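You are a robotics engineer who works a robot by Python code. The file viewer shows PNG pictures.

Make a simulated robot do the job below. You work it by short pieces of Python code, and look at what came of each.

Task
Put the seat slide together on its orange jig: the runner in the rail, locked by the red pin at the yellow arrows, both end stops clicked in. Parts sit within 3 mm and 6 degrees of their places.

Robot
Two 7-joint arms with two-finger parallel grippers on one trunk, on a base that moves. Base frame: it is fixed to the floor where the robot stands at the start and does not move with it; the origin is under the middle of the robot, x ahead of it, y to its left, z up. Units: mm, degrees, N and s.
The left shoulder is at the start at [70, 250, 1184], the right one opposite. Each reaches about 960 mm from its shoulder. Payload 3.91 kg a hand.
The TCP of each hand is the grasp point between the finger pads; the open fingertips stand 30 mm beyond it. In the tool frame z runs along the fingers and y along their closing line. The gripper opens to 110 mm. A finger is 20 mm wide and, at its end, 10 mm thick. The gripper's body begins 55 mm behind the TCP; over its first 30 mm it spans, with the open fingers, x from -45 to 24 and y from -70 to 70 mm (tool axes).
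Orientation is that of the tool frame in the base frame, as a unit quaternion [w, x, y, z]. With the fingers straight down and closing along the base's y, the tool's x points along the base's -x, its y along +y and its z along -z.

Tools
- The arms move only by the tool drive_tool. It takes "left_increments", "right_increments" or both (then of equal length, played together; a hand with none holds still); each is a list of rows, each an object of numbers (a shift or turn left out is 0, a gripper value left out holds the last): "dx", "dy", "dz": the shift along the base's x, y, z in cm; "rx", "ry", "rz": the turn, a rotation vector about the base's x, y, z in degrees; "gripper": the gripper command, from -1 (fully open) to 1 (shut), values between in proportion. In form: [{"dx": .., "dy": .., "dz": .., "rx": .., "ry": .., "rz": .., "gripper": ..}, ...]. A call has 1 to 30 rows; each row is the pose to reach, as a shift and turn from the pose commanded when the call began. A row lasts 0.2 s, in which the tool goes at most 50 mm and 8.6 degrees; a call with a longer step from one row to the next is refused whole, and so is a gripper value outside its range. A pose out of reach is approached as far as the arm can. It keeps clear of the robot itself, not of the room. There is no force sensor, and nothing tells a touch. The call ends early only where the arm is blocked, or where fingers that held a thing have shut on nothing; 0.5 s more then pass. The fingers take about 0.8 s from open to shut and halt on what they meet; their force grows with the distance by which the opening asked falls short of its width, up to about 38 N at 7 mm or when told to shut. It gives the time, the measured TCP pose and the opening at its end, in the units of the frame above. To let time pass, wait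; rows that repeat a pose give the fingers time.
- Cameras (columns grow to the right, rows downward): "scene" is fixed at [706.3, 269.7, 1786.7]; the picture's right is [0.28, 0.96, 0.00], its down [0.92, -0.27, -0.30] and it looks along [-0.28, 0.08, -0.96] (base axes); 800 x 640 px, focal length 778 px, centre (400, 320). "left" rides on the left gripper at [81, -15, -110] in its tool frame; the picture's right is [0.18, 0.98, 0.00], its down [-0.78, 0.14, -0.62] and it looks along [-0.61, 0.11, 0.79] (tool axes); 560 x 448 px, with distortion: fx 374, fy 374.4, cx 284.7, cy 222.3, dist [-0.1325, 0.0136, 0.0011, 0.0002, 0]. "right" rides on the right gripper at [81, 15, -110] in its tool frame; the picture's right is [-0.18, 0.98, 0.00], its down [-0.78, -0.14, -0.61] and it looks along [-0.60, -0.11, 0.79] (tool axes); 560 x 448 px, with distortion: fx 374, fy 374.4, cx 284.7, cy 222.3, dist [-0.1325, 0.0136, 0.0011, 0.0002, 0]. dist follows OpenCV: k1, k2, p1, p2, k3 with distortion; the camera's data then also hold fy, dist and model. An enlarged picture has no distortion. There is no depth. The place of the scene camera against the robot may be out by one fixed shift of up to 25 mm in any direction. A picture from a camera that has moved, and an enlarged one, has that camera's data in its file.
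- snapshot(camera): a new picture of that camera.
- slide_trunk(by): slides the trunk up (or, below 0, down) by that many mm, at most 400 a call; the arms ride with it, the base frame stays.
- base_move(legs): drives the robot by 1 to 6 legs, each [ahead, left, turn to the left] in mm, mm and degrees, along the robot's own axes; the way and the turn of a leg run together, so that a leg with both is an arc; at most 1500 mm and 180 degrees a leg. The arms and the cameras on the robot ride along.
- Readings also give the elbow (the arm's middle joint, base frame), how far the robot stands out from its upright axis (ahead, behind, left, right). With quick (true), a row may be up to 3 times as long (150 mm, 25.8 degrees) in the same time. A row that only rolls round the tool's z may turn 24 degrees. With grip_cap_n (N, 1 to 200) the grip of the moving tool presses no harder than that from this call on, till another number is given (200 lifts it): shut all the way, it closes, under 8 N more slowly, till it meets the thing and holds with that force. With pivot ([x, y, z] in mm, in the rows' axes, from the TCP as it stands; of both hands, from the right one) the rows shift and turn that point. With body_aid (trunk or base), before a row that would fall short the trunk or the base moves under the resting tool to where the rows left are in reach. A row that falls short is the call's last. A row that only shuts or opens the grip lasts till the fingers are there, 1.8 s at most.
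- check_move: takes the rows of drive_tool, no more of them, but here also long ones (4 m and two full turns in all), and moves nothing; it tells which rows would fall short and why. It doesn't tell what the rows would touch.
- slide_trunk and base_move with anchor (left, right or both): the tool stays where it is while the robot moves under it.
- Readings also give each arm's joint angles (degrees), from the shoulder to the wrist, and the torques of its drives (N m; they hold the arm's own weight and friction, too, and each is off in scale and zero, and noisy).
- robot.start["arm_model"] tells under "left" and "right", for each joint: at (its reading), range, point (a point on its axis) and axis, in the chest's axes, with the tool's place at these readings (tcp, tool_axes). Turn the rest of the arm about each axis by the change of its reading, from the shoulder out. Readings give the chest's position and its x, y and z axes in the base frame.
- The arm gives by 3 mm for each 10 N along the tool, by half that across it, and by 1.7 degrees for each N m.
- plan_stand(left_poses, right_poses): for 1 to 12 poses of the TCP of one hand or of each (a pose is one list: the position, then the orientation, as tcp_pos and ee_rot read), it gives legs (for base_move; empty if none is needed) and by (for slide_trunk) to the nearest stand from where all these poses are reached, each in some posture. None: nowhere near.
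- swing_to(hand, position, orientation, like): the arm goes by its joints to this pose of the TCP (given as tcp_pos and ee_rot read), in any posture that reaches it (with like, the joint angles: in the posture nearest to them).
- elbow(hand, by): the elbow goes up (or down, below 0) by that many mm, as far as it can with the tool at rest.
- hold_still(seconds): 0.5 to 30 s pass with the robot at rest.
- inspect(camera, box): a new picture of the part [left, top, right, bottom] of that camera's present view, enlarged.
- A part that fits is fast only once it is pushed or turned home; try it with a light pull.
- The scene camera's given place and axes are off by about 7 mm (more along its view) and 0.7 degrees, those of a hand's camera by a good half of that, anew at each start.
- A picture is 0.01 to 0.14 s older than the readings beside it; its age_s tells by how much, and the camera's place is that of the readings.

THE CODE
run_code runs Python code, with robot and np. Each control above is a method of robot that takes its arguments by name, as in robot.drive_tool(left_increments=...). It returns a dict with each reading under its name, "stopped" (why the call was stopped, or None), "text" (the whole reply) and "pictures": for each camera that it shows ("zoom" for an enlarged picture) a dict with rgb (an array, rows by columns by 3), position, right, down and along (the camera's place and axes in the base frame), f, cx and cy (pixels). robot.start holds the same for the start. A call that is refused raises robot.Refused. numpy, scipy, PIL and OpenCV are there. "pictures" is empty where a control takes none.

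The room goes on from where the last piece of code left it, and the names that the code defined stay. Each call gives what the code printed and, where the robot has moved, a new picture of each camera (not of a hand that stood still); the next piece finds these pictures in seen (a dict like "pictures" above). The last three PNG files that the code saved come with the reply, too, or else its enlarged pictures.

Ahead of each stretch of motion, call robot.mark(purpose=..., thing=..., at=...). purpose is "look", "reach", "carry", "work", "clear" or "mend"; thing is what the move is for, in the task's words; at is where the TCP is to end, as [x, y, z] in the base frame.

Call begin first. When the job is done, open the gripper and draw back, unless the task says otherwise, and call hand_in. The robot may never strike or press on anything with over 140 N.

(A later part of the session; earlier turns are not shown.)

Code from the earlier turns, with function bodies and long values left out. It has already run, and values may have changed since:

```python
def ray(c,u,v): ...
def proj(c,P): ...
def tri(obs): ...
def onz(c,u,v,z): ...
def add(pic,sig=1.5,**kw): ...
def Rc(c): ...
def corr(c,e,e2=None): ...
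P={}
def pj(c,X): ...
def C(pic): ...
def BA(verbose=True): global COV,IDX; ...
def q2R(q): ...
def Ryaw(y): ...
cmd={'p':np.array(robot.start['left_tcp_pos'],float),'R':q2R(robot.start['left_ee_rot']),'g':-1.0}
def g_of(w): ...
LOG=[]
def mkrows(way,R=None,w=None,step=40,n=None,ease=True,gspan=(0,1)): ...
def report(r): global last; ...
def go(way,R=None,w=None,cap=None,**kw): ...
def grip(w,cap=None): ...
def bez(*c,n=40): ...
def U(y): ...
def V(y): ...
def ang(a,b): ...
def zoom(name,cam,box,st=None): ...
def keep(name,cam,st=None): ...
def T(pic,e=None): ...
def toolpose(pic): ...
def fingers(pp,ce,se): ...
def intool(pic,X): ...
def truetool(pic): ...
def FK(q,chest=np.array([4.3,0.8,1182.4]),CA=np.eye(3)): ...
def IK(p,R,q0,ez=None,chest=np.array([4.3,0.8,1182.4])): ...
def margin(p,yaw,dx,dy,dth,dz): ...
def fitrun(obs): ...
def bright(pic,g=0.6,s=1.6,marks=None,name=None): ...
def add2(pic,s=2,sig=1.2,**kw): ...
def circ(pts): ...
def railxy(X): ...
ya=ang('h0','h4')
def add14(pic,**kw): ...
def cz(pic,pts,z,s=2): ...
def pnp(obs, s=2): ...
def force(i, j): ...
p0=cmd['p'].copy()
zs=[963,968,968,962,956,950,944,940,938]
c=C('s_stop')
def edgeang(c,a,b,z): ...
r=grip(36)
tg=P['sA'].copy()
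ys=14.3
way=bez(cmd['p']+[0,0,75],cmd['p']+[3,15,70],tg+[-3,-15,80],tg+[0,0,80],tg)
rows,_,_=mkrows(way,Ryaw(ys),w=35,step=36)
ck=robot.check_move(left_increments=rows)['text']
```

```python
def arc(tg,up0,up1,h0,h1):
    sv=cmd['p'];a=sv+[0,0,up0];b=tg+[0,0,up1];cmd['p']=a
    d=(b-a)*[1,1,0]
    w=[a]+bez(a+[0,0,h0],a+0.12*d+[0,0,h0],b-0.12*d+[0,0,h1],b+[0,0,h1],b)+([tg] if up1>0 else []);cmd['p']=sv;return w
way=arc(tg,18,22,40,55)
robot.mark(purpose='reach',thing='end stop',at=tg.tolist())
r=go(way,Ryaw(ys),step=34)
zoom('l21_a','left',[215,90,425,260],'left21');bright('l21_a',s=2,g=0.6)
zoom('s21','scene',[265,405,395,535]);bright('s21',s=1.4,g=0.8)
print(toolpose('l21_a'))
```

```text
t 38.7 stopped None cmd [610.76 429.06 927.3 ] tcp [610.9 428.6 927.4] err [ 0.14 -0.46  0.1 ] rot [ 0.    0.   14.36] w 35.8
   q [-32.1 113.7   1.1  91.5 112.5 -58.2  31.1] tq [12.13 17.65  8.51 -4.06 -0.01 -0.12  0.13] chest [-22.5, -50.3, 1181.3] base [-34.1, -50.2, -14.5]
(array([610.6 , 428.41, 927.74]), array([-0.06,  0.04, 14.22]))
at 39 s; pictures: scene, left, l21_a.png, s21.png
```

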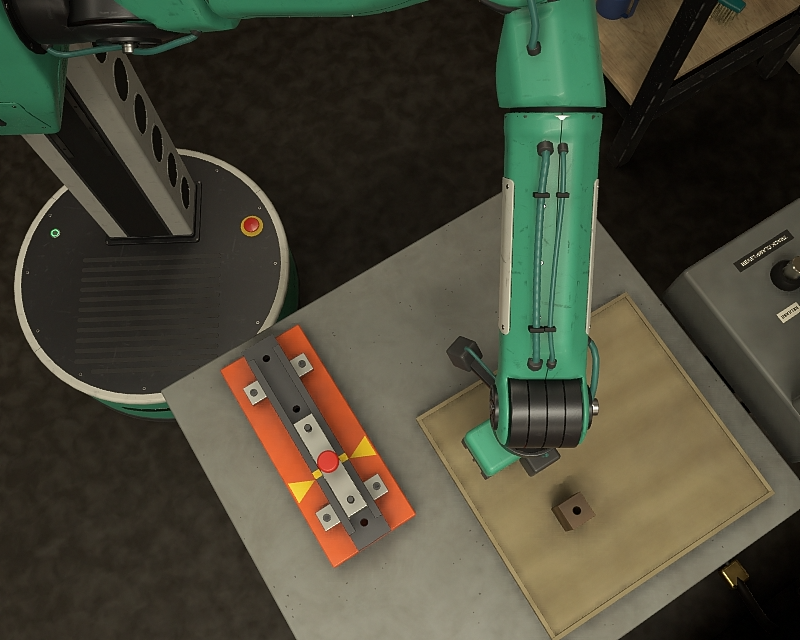

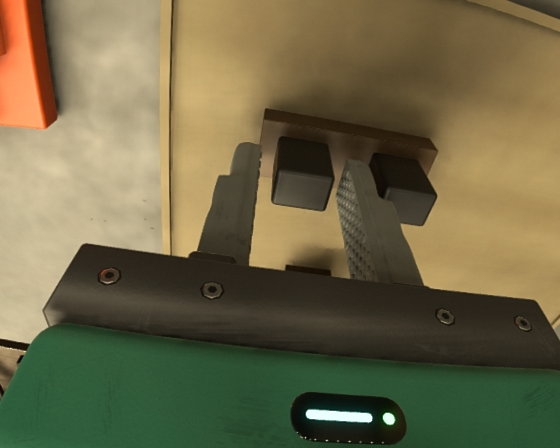

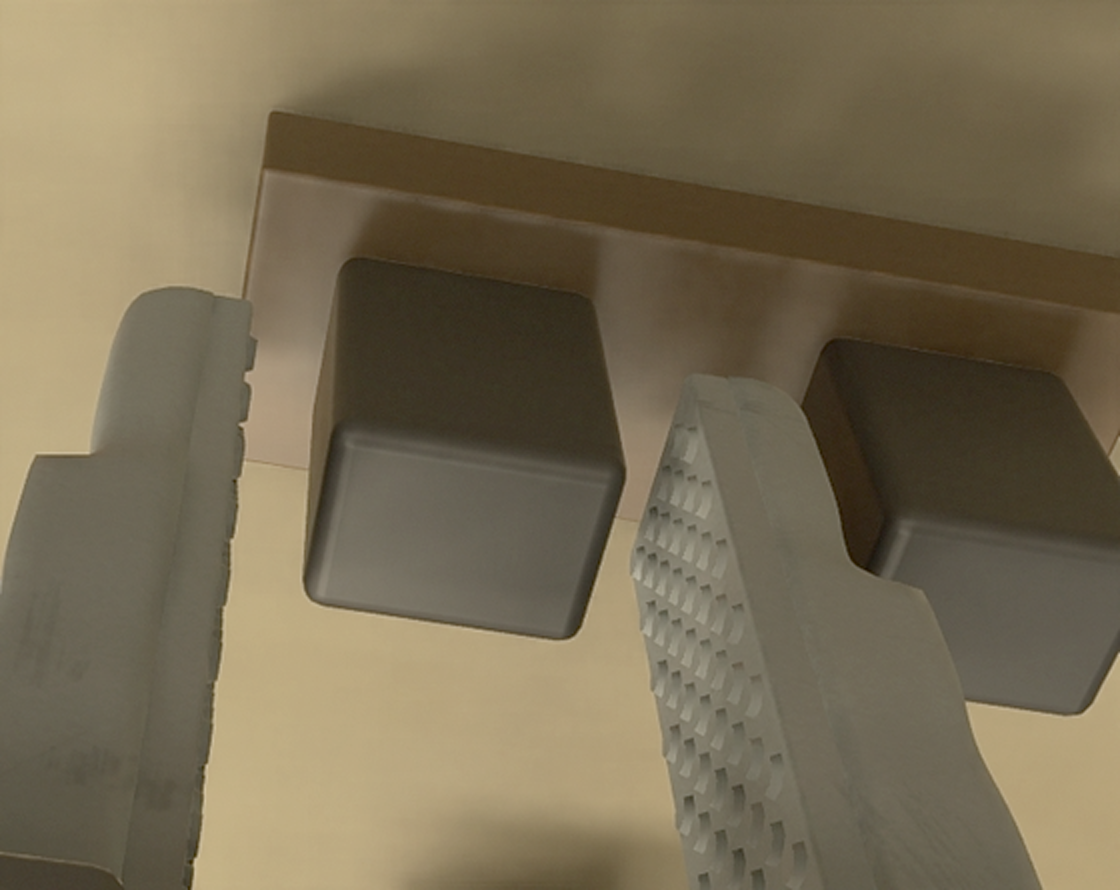

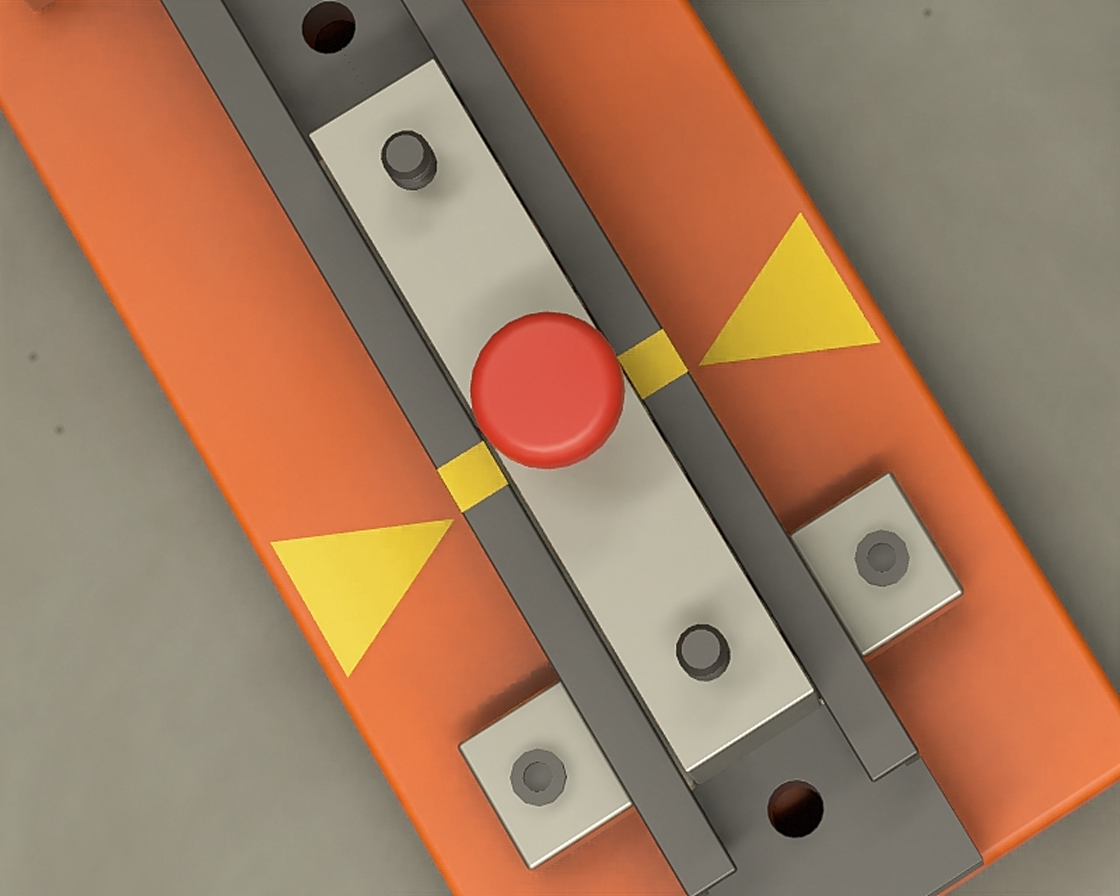

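```python
for u,v in ((309,135),(434,59),(687,772),(813,690)): print(railxy(onz(C('s21'),u/1.4-.14,v/1.4-.14,920.3)))
print('pin cap',railxy(onz(C('s21'),547.5/1.4-.14,390/1.4-.14,938.3)))
add2('l21_a',b_nr=(263,168),bb_nr=(271,110))
add2('l21_a',sig=2.5,sA=(461,541))
BA(('s','b_'))
for n in ('sA','sB','b_nr','b_nl','b_fr','b_fl'): print(n,intool('l21_a',P[n]))
def tz(pic,u,v,z,s=2): return onz(T(pic),(u+.5)/s-.5,(v+.5)/s-.5,z)
zb=intool('l21_a',P['b_nr'])[2];zt=intool('l21_a',P['sA'])[2]
print('bottom near edge',tz('l21_a',362,257,zb-1),tz('l21_a',578,292,zb-1),'sides',tz('l21_a',338,273,zb-1.5),tz('l21_a',595,305,zb-1.5))
print('top far edge',tz('l21_a',325,605,zt+0.8),tz('l21_a',560,640,zt+0.8),'sides',tz('l21_a',303,580,zt+1.5),tz('l21_a',626,478,zt+1.5),tz('l21_a',583,625,zt+1.5))
print(truetool('l21_a'))
```

```text
[-59.15 -11.33  29.79]
[-59.1   12.24  29.79]
[ 60.24 -11.27  29.79]
[60.08 12.09 29.79]
pin cap [ 0.06  0.72 47.79]
  res pin l11_a [-0.11 -4.51]
  res yel_l l13_b [-2.43 -0.58]
  res pin l1_pin [0.62 5.67]
  res yel_l l_rail [2.18 0.  ]
  res yel_l s_mid [ 4.74 -1.77]
cost 57.94289756756933 234
scene [ 3.34 -3.07 -1.95  0.6   0.09  0.63] [2.11 2.95 0.78 0.19 0.13 0.06]
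left [-4.94  1.68 -3.21  0.1  -0.59  0.13] [0.3  0.32 0.32 0.11 0.1  0.07]
right [-0.19  1.99  0.61 -0.23 -0.03  0.11] [1.49 1.83 1.65 0.24 0.2  0.21]
left0 [-0.1   0.27  0.16 -0.07  0.04 -0.08]
left1 [ 0.06 -0.39  0.01  0.07  0.01 -0.01]
left11 [ 0.49 -0.23 -0.12  0.03  0.08  0.02]
left13 [ 0.12 -0.65 -0.2   0.15 -0.05  0.05]
left2 [-0.25  0.29 -0.04 -0.04 -0.05 -0.02]
left21 [ 0.06 -0.11  0.01  0.02  0.01  0.  ]
left4 [ 0.23  0.11 -0.37  0.01  0.01  0.14]
left5 [-0.49  0.16 -0.24  0.   -0.06 -0.05]
left6 [ 0.39  0.23  0.62 -0.06  0.04  0.04]
left7 [-0.11  0.18  0.53 -0.06 -0.02  0.  ]
left9 [-0.31 -0.08 -0.21  0.02 -0.06  0.01]
right0 [-0.01  0.06  0.01 -0.02 -0.    0.01]
b_fl [609.42 495.43 881.07] [0.32 0.29 0.52]
b_fr [630.   413.7  881.08] [0.35 0.33 0.53]
b_nl [580.67 488.27 881.08] [0.3  0.29 0.52]
b_nr [601.41 406.36 881.08] [0.31 0.27 0.52]
sA [610.8  429.07 913.14] [0.32 0.28 0.53]
sB [599.71 472.68 913.15] [0.32 0.29 0.53]
sA [-0.5   0.53 14.49]
sB [-0.47 45.53 14.44]
b_nr [ 14.15 -19.15  46.58]
b_nl [14.13 65.34 46.52]
b_fr [-15.37 -19.06  46.56]
b_fl [-15.5   65.22  46.49]
bottom near edge [ 7.85 -9.25 45.58] [ 7.91 10.72 45.58] sides [  6.17 -11.16  45.08] [ 7.16 12.46 45.08]
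top far edge [-9.39 -9.1  15.29] [-9.46 10.94 15.29] sides [ -7.71 -11.22  15.99] [ 6.49 12.57 15.99] [-8.09 12.64 15.99]
(array([610.45, 428.45, 927.63]), array([-0.05,  0.05, 14.22]))
at 39 s; pictures: none, as the robot has not moved
```

```python
tg=cmd['p']+0.6*U(ys)+0.6*V(ys)
robot.mark(purpose='reach',thing='end stop',at=tg.tolist())
d=(tg-cmd['p'])/10
r=robot.drive_tool(left_increments=[dict(dx=d[0],dy=d[1],dz=d[2],gripper=g_of(29)),dict(dx=d[0],dy=d[1],dz=d[2],gripper=1.0)])
cmd['p']=tg;cmd['g']=1.0;report(r)
zoom('l22_a','left',[215,90,395,260],'left22');bright('l22_a',s=2,g=0.6)
if 20<r['left_width']<26:
    tg=P['h0'].copy();tg[2]=890.4+46.6+14+14
    way=arc(tg,20,4,55,35)
    rows,_,_=mkrows(way+[tg-[0,0,42]],Ryaw(ya),step=38);ck=robot.check_move(left_increments=rows)['text'];print(ck,len(rows))
    print(np.array([[x['dx'],x['dy'],x['dz']] for x in rows])*10+cmd['p'])
```

```text
t 39.5 stopped None cmd [611.19 429.79 927.3 ] tcp [611.  430.7 927.8] err [-0.19  0.91  0.5 ] rot [-0.09  0.24 14.14] w 22.6
   q [-32.4 113.6   1.5  90.9 112.8 -58.5  30.5] tq [12.31 17.43  7.81 -3.79 -0.21  0.08  0.15] chest [-22.6, -50.4, 1181.3] base [-34.1, -50.3, -14.5]
every row is in reach 15
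[[ 611.19  429.79  945.21]
 [ 609.71  427.84  964.45]
 [ 601.04  416.46  981.08]
 [ 586.26  397.06  990.23]
 [ 568.34  373.54  995.41]
 [ 548.17  347.06  998.45]
 [ 526.54  318.67 1000.07]
 [ 504.39  289.59 1000.53]
 [ 482.74  261.17  999.85]
 [ 462.52  234.63  997.79]
 [ 444.53  211.02  993.33]
 [ 430.61  192.74  981.96]
 [ 428.25  189.64  960.41]
 [ 428.25  189.64  940.91]
 [ 428.25  189.64  923.  ]]
at 40 s; pictures: scene, left, l22_a.png
```

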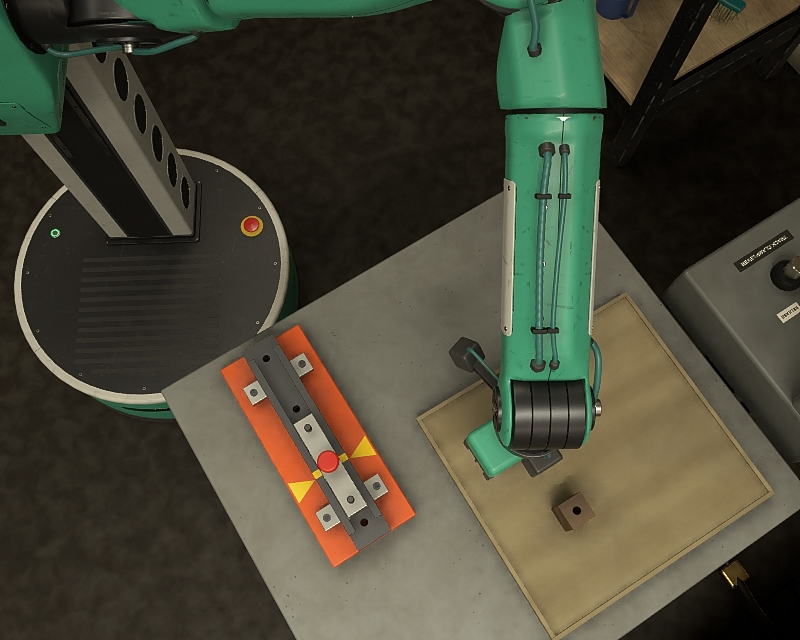

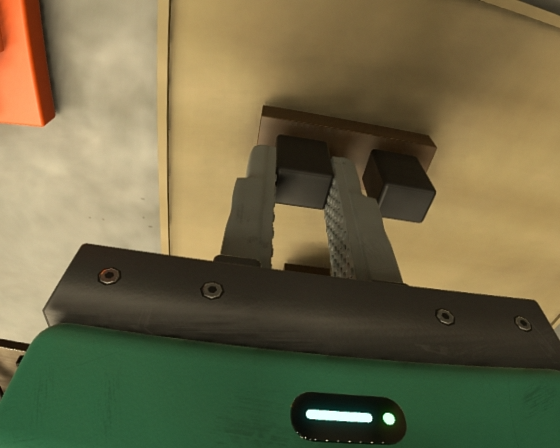

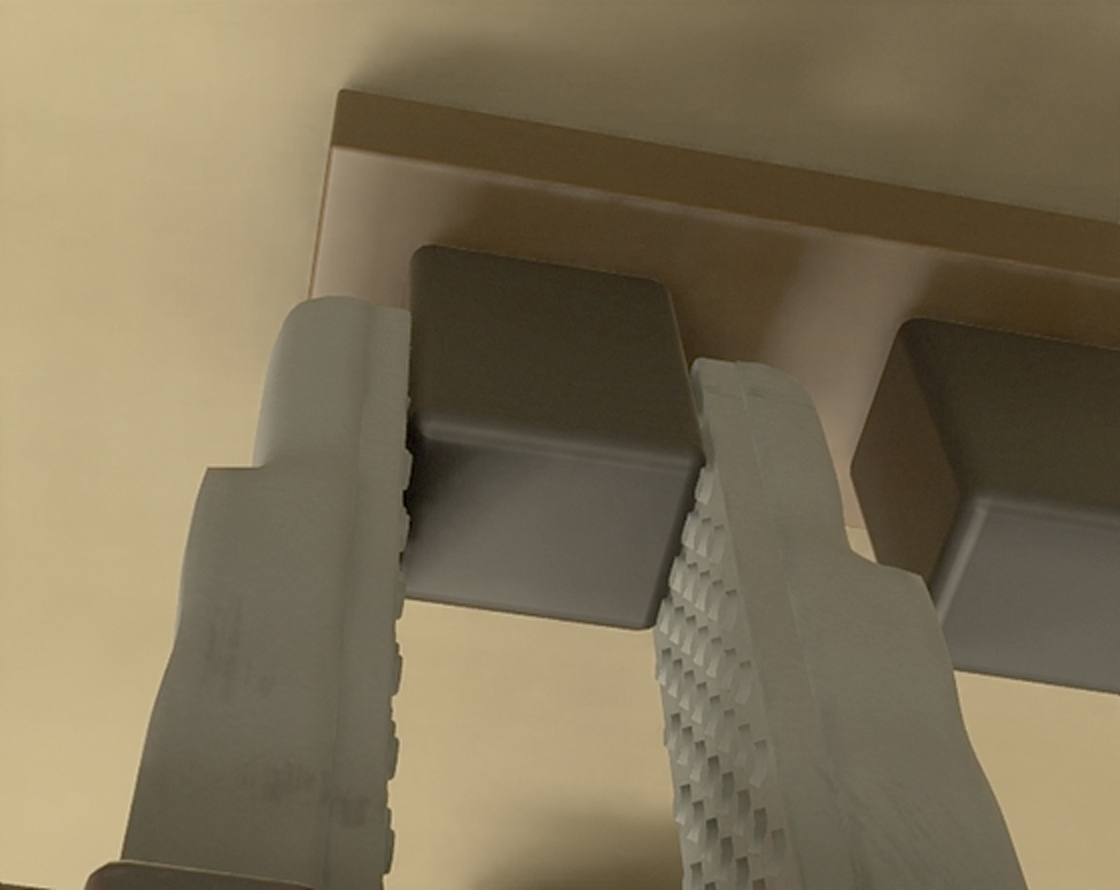

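```python
robot.mark(purpose='carry',thing='end stop',at=[tg[0],tg[1],937.])
r=go(way,Ryaw(ya),step=38)
zoom('l23_a','left',[215,90,395,260],'left23');bright('l23_a',s=2,g=0.6)
zoom('l23_b','left',[245,70,365,170],'left23');bright('l23_b',s=2,g=0.6)
zoom('s23','scene',[470,395,580,480]);bright('s23',s=1,g=0.7)
print(toolpose('l23_a'))
for n in ('h0','rail_nl','rail_nr','lip_nl_in','lip_nl_out','lip_nr_in','lip_nr_out'): print(n,pj(C('l23_b'),P[n])*2)
```

```text
t 42.6 stopped None cmd [428.25 189.64 965.  ] tcp [427.7 191.4 967. ] err [-0.55  1.76  2.  ] rot [ 0.11 -0.02 15.4 ] w 22.5
   q [-25.2 130.7   3.7 136.8  99.7 -46.3  83.7] tq [11.43 10.43  5.72 -1.84 -0.14  0.13  0.22] chest [-22.3, -51.3, 1182.6] base [-34.0, -50.3, -14.5]
(array([430.45, 190.69, 965.97]), array([ 0.01, -0.12, 15.2 ]))
h0 [494.5  492.31]
rail_nl [929.87 192.9 ]
rail_nr [203.53  55.61]
lip_nl_in [725.02 554.44]
lip_nl_out [865.65 578.04]
lip_nr_in [295.53 483.21]
lip_nr_out [150.37 458.87]
at 43 s; pictures: scene, left, l23_a.png, l23_b.png, s23.png
```

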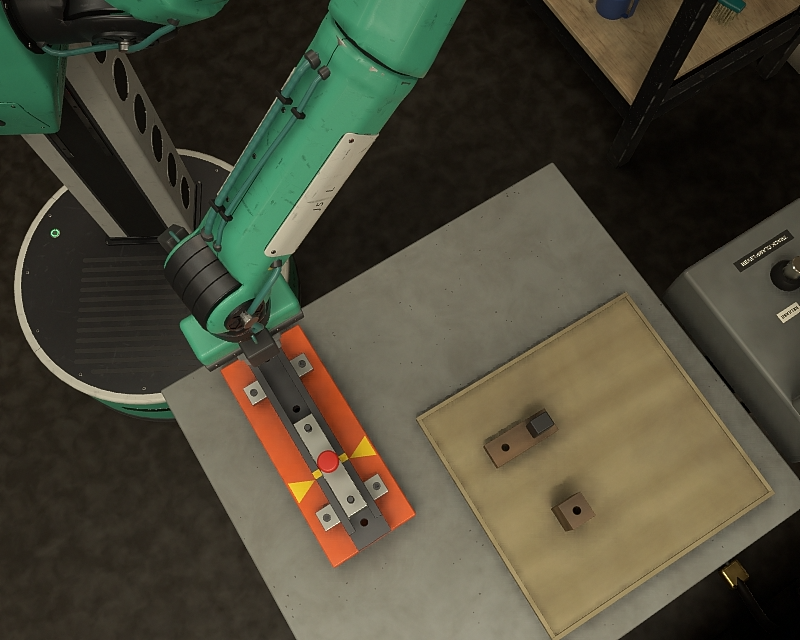

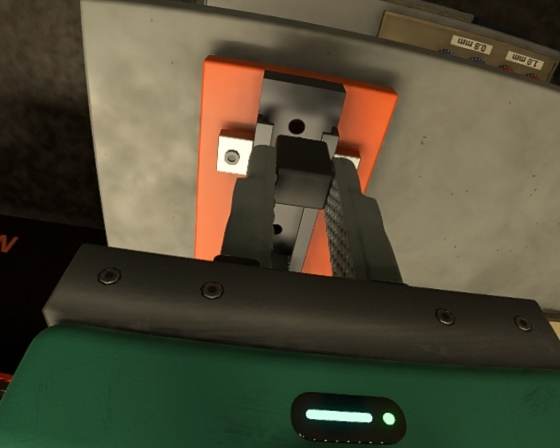

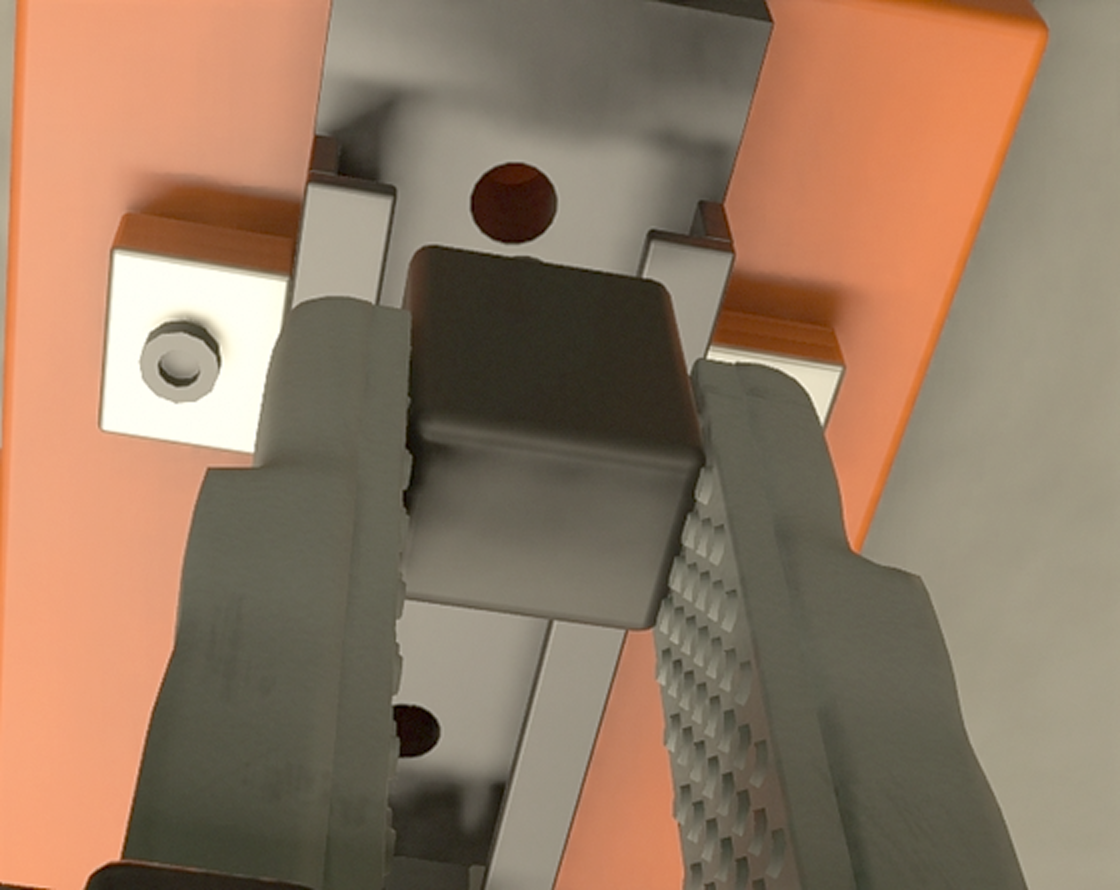

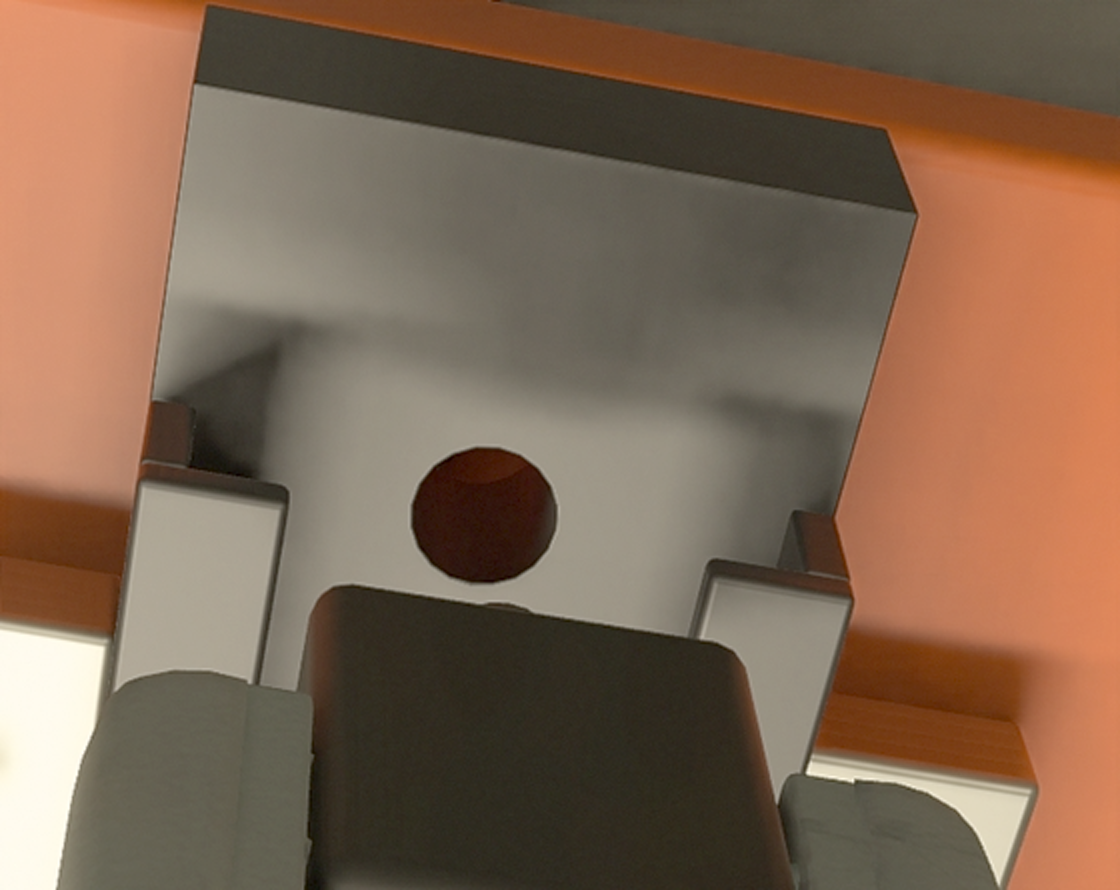

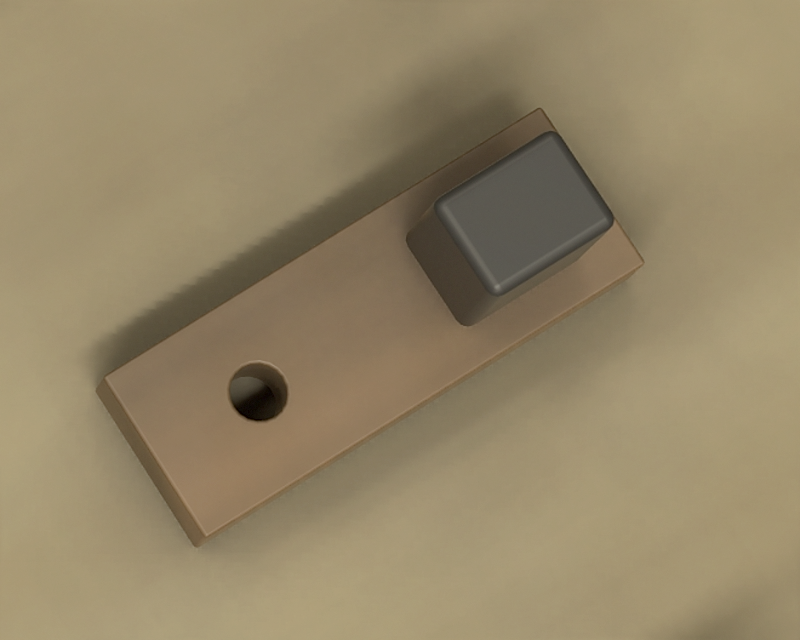

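```python
add2('l23_b',h0=(484.5,515),rail_nr=(194,84),rail_nl=(918,215),lip_nr_out=(136,480),lip_nr_in=(287,503),lip_nl_in=(709,576),lip_nl_out=(855,597))
add2('l23_a',bolt_nr=(179.5,365),cl_nl_a=(844,365),h1=(409,730.5))
BA(('h0','h1','h4','lip_n'))
for n in ('h0','h1','rail_nl','rail_nr','lip_nl_in','lip_nr_in'): print(n,intool('l23_b',P[n]))
print(truetool('l23_b'))
print('bottom near edge',tz('l23_b',352,585,45.6),tz('l23_b',715,641,45.6),'sides',tz('l23_b',311,615,45.1),tz('l23_b',745,665,45.1))
print('top far edge',tz('l23_a',410,598,15.3),tz('l23_a',635,630,15.3))
for z in (54,56,58,60): print('peg',tz('l23_b',503,603,z))
print('holder hole',onz(C('s23'),258.3,391,881.08),P['sA'])
```

```text
res pin l11_a [-0.08 -4.56]
  res yel_l l13_b [-2.45 -0.57]
  res pin l1_pin [0.53 5.56]
  res yel_l l_rail [ 2.16 -0.05]
  res yel_l s_mid [ 4.88 -1.76]
cost 62.80688088419995 254
scene [ 2.46 -3.6  -1.53  0.55  0.13  0.58] [2.01 2.85 0.73 0.18 0.12 0.06]
left [-4.96  1.68 -3.21  0.09 -0.58  0.11] [0.29 0.3  0.32 0.1  0.09 0.07]
right [ 0.03  2.15  1.16 -0.24 -0.01  0.09] [1.47 1.84 1.62 0.24 0.2  0.21]
left0 [-0.19  0.3   0.29 -0.07  0.03 -0.11]
left1 [ 0.04 -0.44 -0.03  0.08  0.01 -0.02]
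left11 [ 0.5  -0.23 -0.12  0.03  0.08  0.02]
left13 [ 0.06 -0.57 -0.14  0.12 -0.05  0.04]
left2 [-0.28  0.26 -0.08 -0.03 -0.05 -0.03]
left21 [ 0.03 -0.08  0.02  0.01  0.01  0.  ]
left23 [ 0.28 -0.46 -0.26  0.09  0.03  0.05]
left4 [ 0.24  0.14 -0.39  0.    0.02  0.12]
left5 [-0.5   0.24 -0.2  -0.02 -0.06 -0.05]
left6 [ 0.38  0.32  0.67 -0.08  0.04  0.04]
left7 [-0.12  0.26  0.59 -0.08 -0.02  0.  ]
left9 [-0.34  0.05 -0.13 -0.01 -0.08  0.01]
right0 [ 0.    0.06  0.02 -0.02 -0.    0.01]
h0 [428.74 189.63 890.74] [0.34 0.33 0.54]
h1 [498.03 208.56 890.73] [0.3  0.28 0.53]
h4 [644.55 248.45 890.73] [0.28 0.25 0.54]
lip_nl_in [421.88 200.86 902.78] [0.32 0.32 0.52]
lip_nl_out [419.41 209.27 902.8 ] [0.32 0.32 0.52]
lip_nr_in [428.43 176.37 902.8 ] [0.34 0.32 0.52]
lip_nr_out [430.84 167.92 902.81] [0.34 0.32 0.52]
h0 [ 1.21 -0.85 75.03]
h1 [-70.62  -0.72  75.06]
rail_nl [23.91 20.67 75.05]
rail_nr [ 23.95 -22.28  74.99]
lip_nl_in [ 4.89 11.79 62.99]
lip_nr_in [  4.98 -13.56  62.95]
(array([429.67, 190.71, 965.77]), array([ 0.04, -0.02, 15.18]))
bottom near edge [  8.49 -10.05  45.6 ] [ 8.73  9.8  45.6 ] sides [  6.64 -11.96  45.1 ] [ 7.87 11.64 45.1 ]
top far edge [-8.73 -8.78 15.3 ] [-8.63 10.15 15.3 ]
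peg [ 5.09 -0.95 54.  ]
peg [ 4.19 -0.72 56.  ]
peg [ 3.29 -0.49 58.  ]
peg [ 2.39 -0.27 60.  ]
holder hole [610.72 429.09 881.08] [610.82 429.02 913.22]
at 43 s; pictures: none, as the robot has not moved
```

```python
tg=cmd['p']-1.1*U(ya)-0.7*V(ya)+[0,0,-14.0]
robot.mark(purpose='carry',thing='end stop',at=[tg[0],tg[1],937.])
r=go([tg],n=3);ifree=len(LOG)-1
zoom('l24_b','left',[245,70,365,170],'left24');bright('l24_b',s=2,g=0.6)
print(toolpose('l24_b'))
```

```text
t 43.6 stopped None cmd [427.37 188.68 951.  ] tcp [428.1 189.4 950.3] err [ 0.73  0.72 -0.7 ] rot [ 0.1  -0.13 15.4 ] w 22.5
   q [-28.2 130.9   3.8 136.7  96.5 -44.5  86. ] tq [11.55 10.38  5.44 -1.3  -0.22  0.09  0.24] chest [-22.5, -51.6, 1182.6] base [-34.0, -50.3, -14.5]
(array([427.85, 189.75, 951.02]), array([ 0.08, -0.  , 15.11]))
at 44 s; pictures: scene, left, l24_b.png
```

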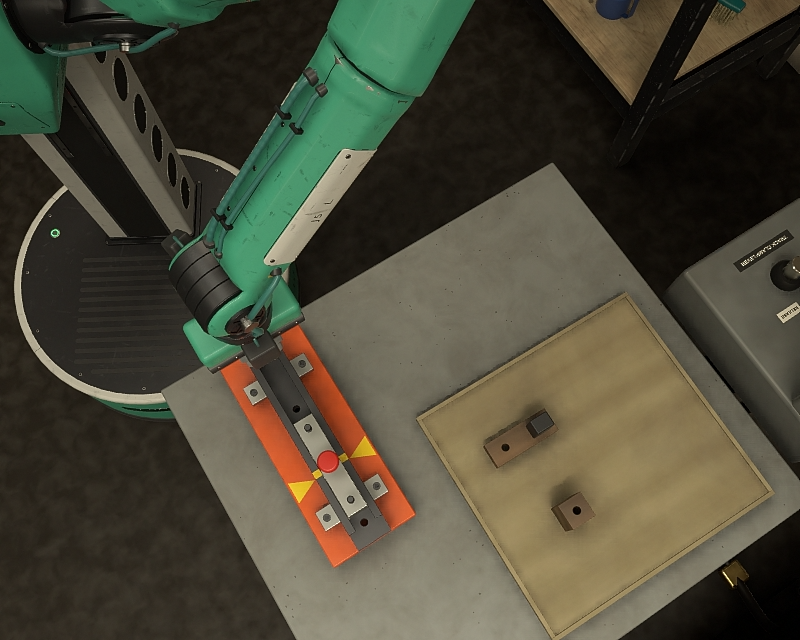

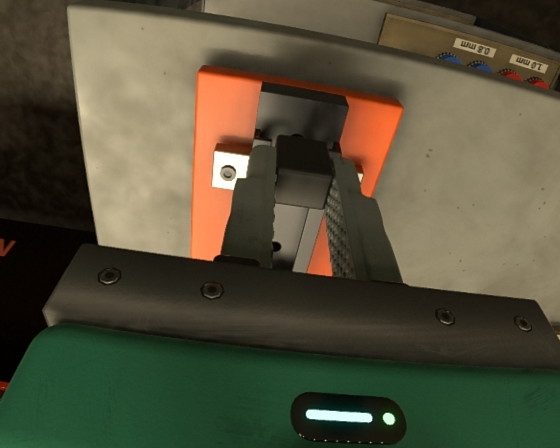

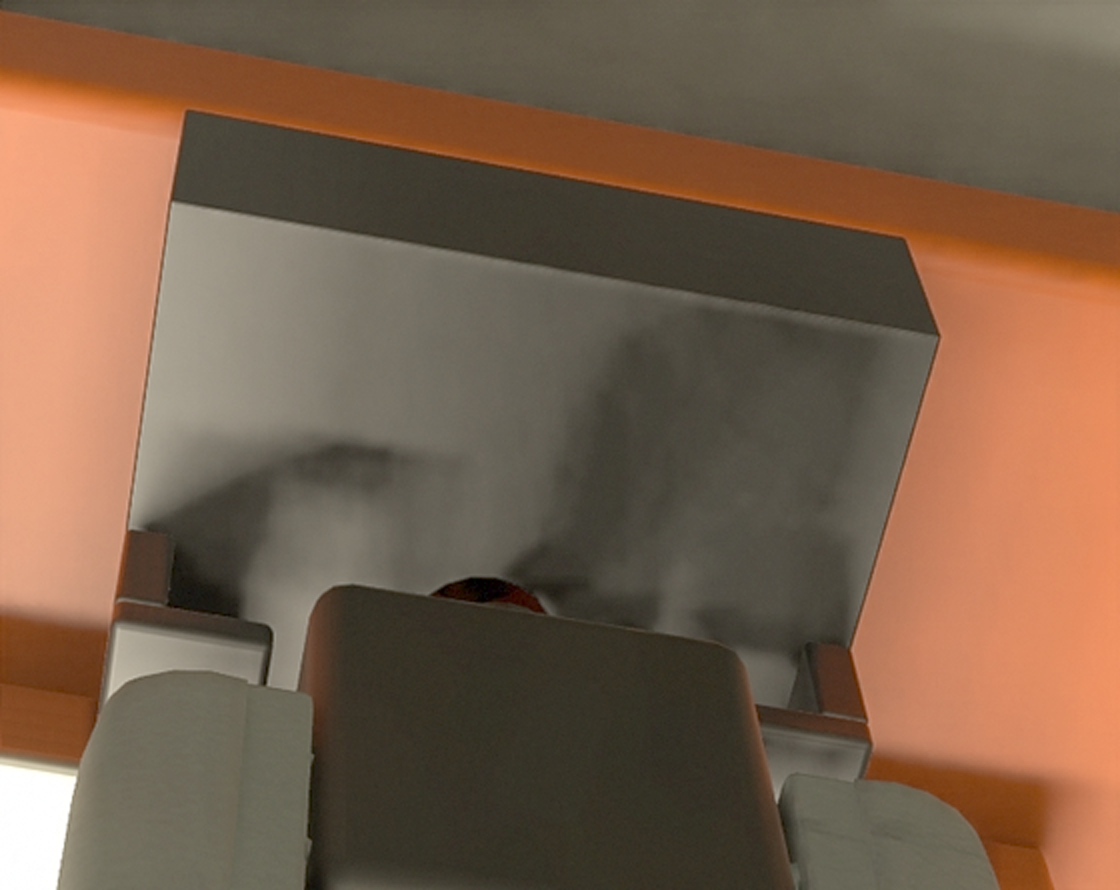

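```python
print(pnp([('l24_b','rail_nr',171,201),('l24_b','rail_nl',941,337),('l24_b','lip_nr_out',111,621),('l24_b','lip_nr_in',271,644),('l24_b','lip_nl_out',873,741)]))
h=intool('l24_b',P['h0']);print(h, tz('l24_b',487,577,h[2]))
if abs(h[0])<1 and abs(h[1]+0.15)<1:
    w1=cmd['p']-0.7*h[0]*U(ya)+0.7*(h[1]+0.15)*V(ya)+[0,0,-1.5]
    tg=w1.copy();tg[2]=935.5
    robot.mark(purpose='work',thing='end stop',at=tg.tolist())
    r=go([w1,tg],n=5)
    print('force',force(ifree,-1))
    zoom('l25_b','left',[245,70,365,170],'left25');bright('l25_b',s=2,g=0.6)
    print(toolpose('l25_b'))
```

```text
((array([427.95, 190.39, 950.73]), array([ 0.08, -0.01, 15.14])), np.float64(0.86))
[-0.56 -1.02 59.98] [ 3.82 -1.5  59.98]
t 44.9 stopped None cmd [427.9 188.2 935.5] tcp [427.8 189.9 936.4] err [-0.1  1.7  0.9] rot [ 0.21 -0.14 15.4 ] w 22.5
   q [-31.3 131.3   4.2 136.3  93.6 -43.   88.3] tq [11.    8.72  3.73  0.5   0.18 -0.15  0.18] chest [-21.5, -50.5, 1182.7] base [-34.0, -50.3, -14.5]
force [ 3.64 -0.97  0.84]
(array([429.89, 189.32, 935.97]), array([ 0.24, -0.15, 15.19]))
at 45 s; pictures: scene, left, l25_b.png
```

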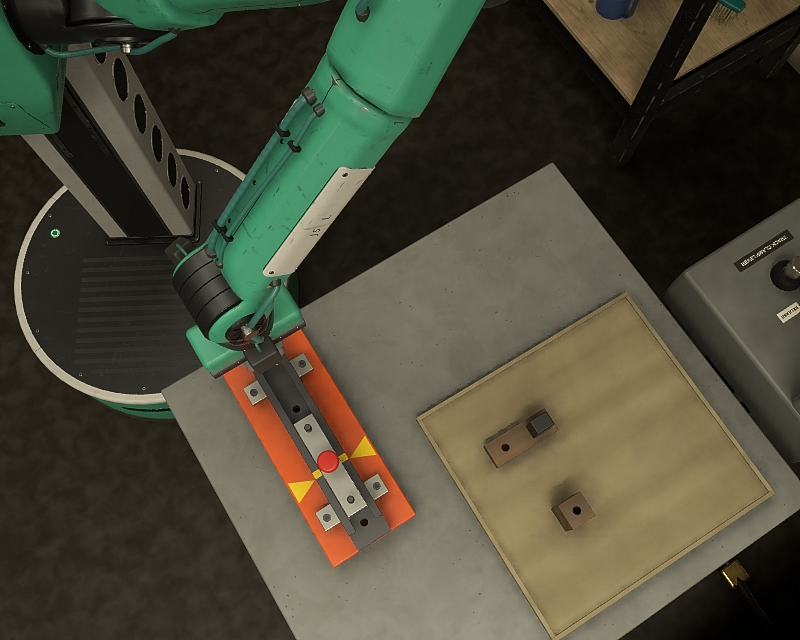

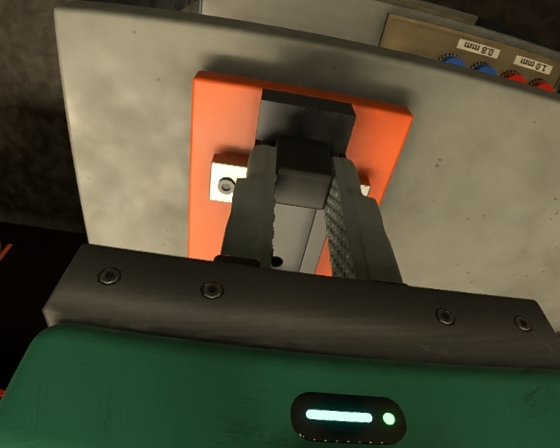

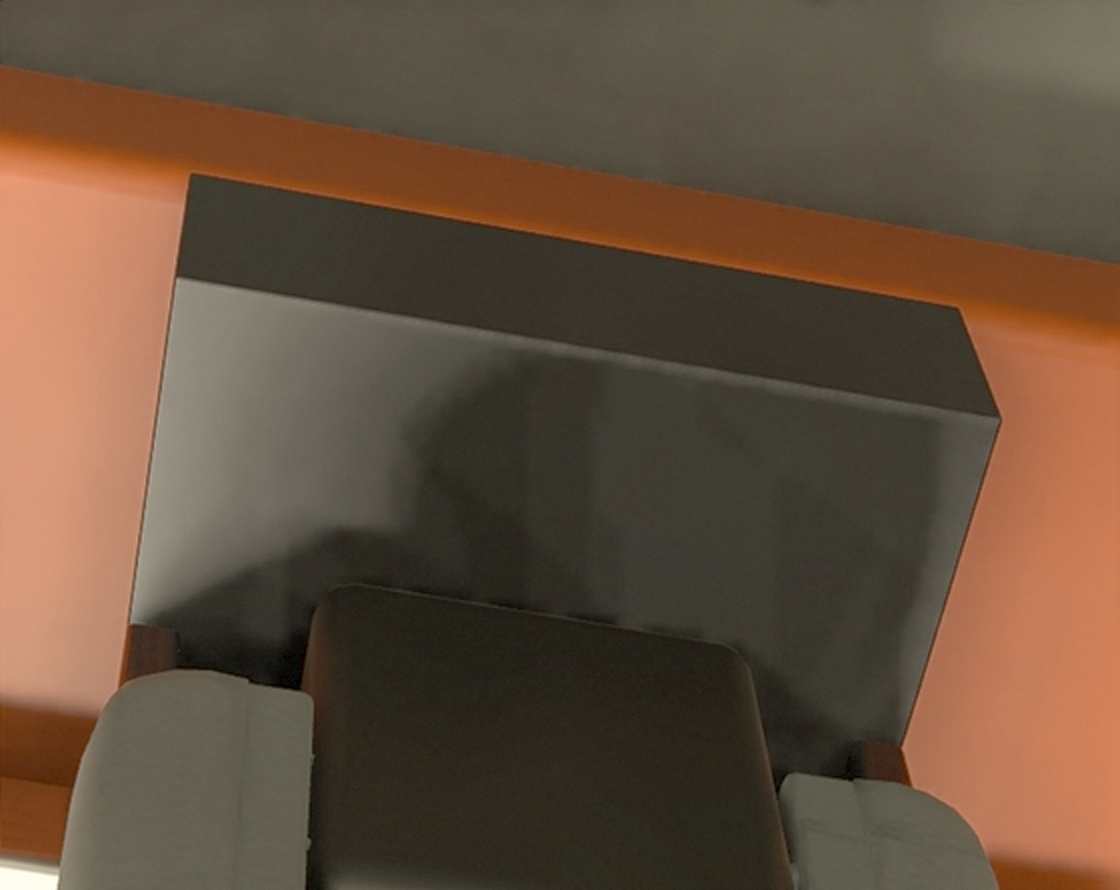

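```python
print(pnp([('l25_b','rail_nr',176,277),('l25_b','rail_nl',1001.5,418)]));print(intool('l25_b',P['h0']))
tg=cmd['p'].copy();tg[2]=925.5
robot.mark(purpose='work',thing='end stop',at=[tg[0],tg[1],936.])
r=go([tg],n=4)
print('force',force(ifree,-1))
zoom('l26_b','left',[245,70,365,170],'left26');bright('l26_b',s=2,g=0.6)
print(toolpose('l26_b'))
```

```text
((array([429.34, 189.63, 936.28]), array([ 0.29, -0.14, 15.12])), np.float64(0.96))
[ 0.69 -0.07 45.53]
t 45.9 stopped None cmd [427.9 188.2 925.5] tcp [427.6 189.9 936.2] err [-0.3  1.7 10.7] rot [ 0.05 -0.47 15.29] w 22.5
   q [-31.5 131.8   3.9 136.2  93.2 -42.1  88.5] tq [ 1.4   6.71 -0.74  4.14  0.86  0.65  0.17] chest [-24.8, -50.1, 1183.6] base [-34.0, -50.2, -14.5]
force [ 7.51  3.57 28.57]
(array([429.31, 188.73, 936.4 ]), array([ 0.06, -0.48, 15.18]))
at 46 s; pictures: scene, l26_b.png
```

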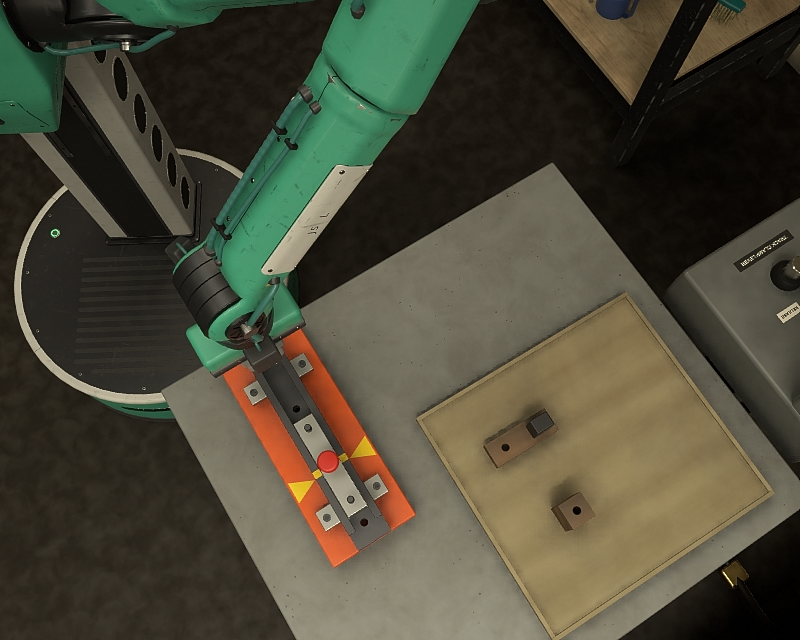

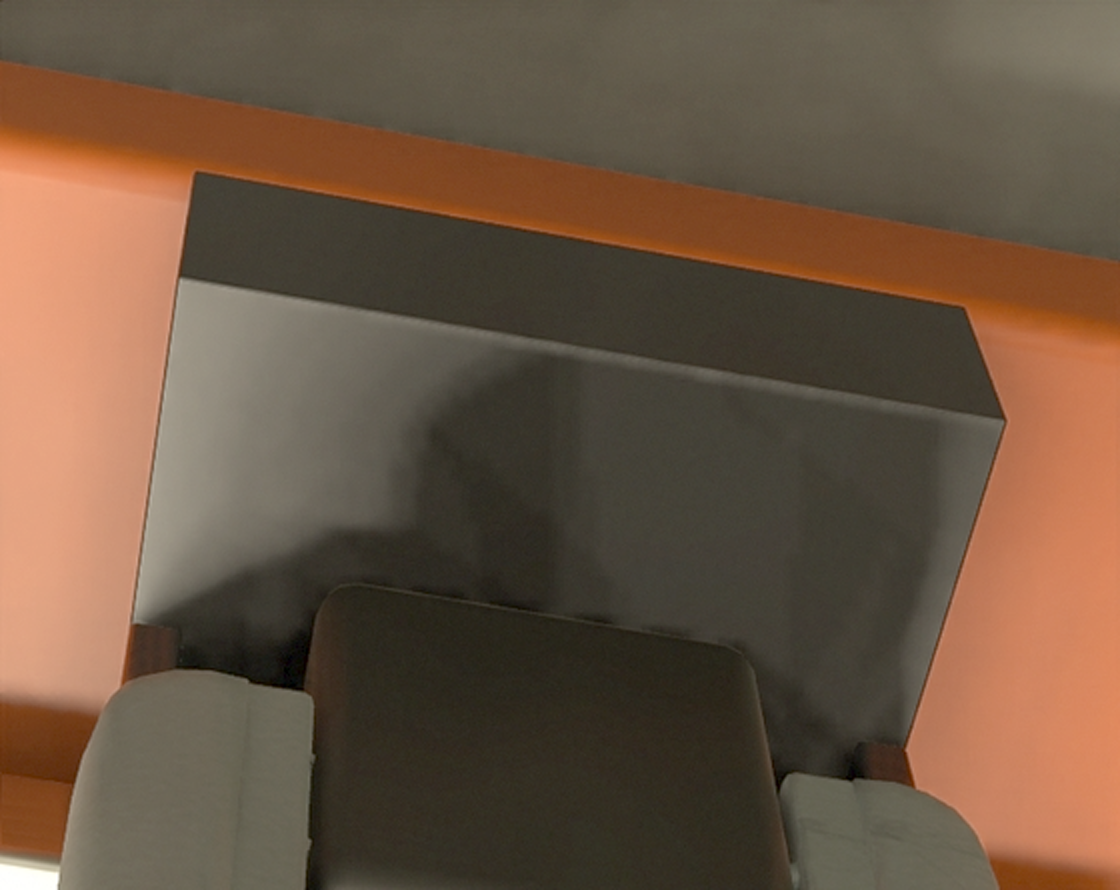

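```python
tg=cmd['p'].copy();tg[2]=939.0
robot.mark(purpose='work',thing='end stop',at=[tg[0],tg[1],936.5])
r=go([tg],n=4)
print('force',force(ifree,-1))
zoom('l27_b','left',[245,70,365,170],'left27');bright('l27_b',s=2,g=0.6)
print(toolpose('l27_b'))
```

```text
t 47.1 stopped None cmd [427.9 188.2 939. ] tcp [428.  189.3 939.5] err [0.1 1.1 0.5] rot [ 0.05 -0.47 15.29] w 22.5
   q [-30.5 131.8   3.8 136.7  93.6 -42.6  88.5] tq [10.51 10.2   5.7   0.91  0.65 -0.04  0.13] chest [-21.9, -50.9, 1183.7] base [-34.1, -50.3, -14.5]
force [ 4.    1.95 -0.38]
(array([429.51, 188.52, 940.03]), array([-0.04, -0.52, 15.22]))
at 47 s; pictures: scene, left, l27_b.png
```

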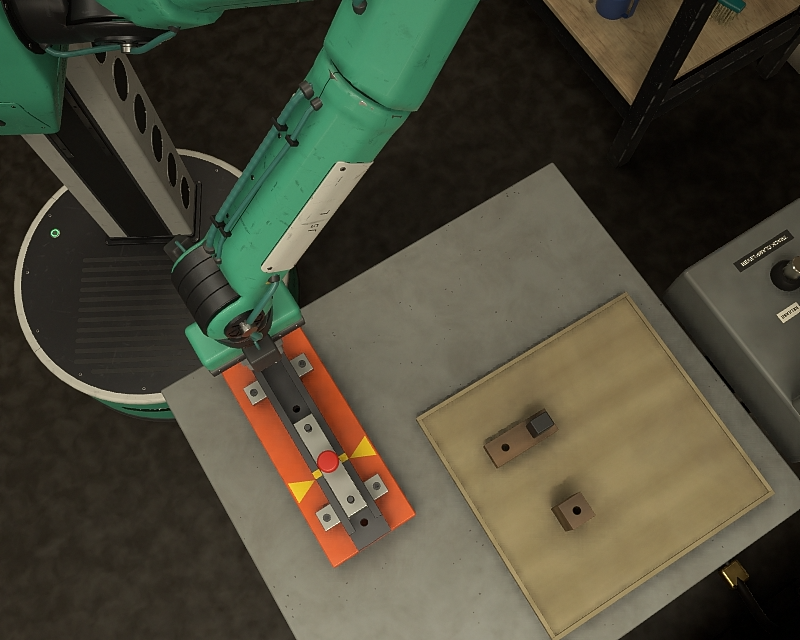

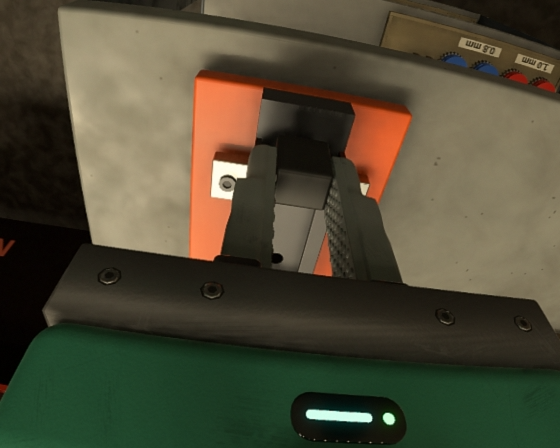

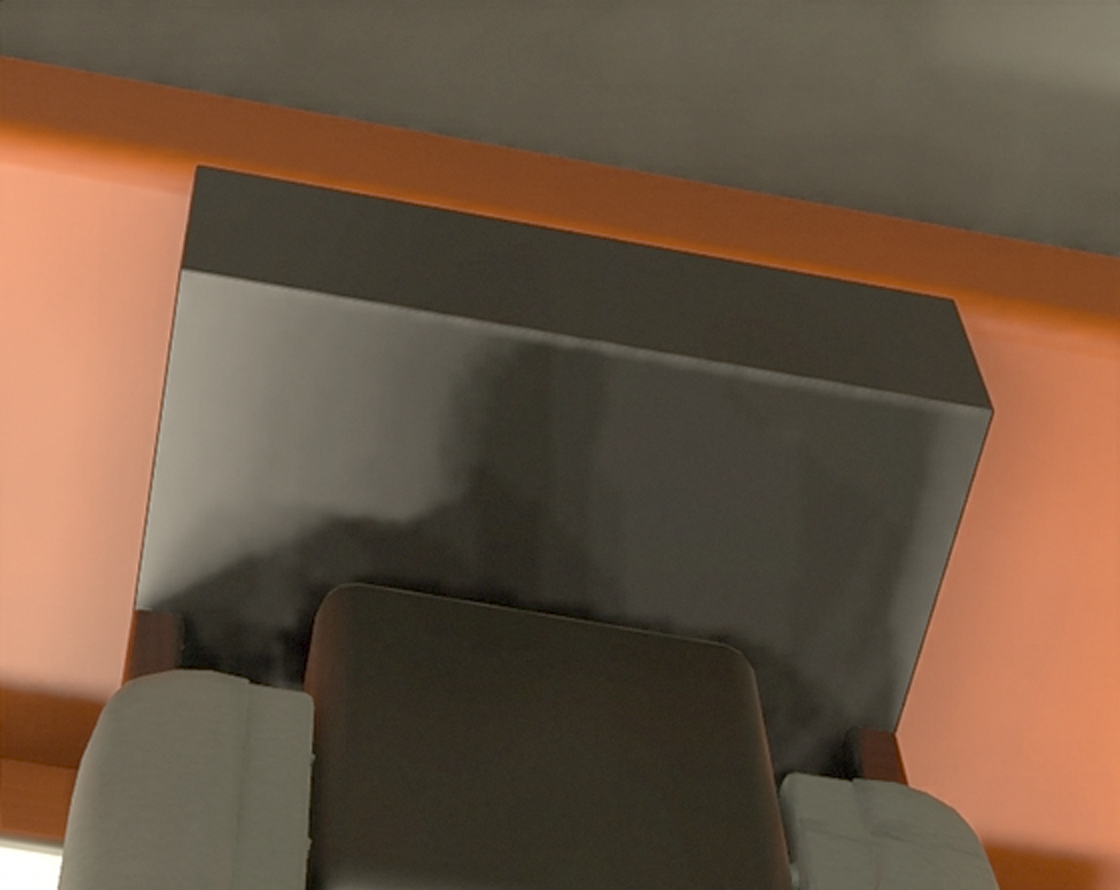

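```python
robot.mark(purpose='work',thing='end stop',at=[428.7,189.6,936.3])
a=cmd['p']-0.4*U(ya)+0.3*V(ya);a[2]=949.5
b=a.copy();b[2]=938.0
r=go([a],n=3);print('force',force(ifree,-1))
zoom('l28_b','left',[245,70,365,170],'left28');bright('l28_b',s=2,g=0.6);print(toolpose('l28_b'))
```

```text
t 48.1 stopped None cmd [427.44 188.38 949.5 ] tcp [426.  189.1 949.1] err [-1.44  0.72 -0.4 ] rot [ 0.11 -0.02 15.4 ] w 22.5
   q [-28.5 131.4   3.8 136.9  96.3 -43.9  86.5] tq [11.2   9.79  5.95 -1.84  0.03 -0.1   0.12] chest [-22.3, -50.9, 1183.7] base [-34.1, -50.3, -14.5]
force [-1.22  1.26  2.06]
(array([427.42, 188.4 , 948.62]), array([ 0.04, -0.08, 15.09]))
at 48 s; pictures: scene, left, l28_b.png
```

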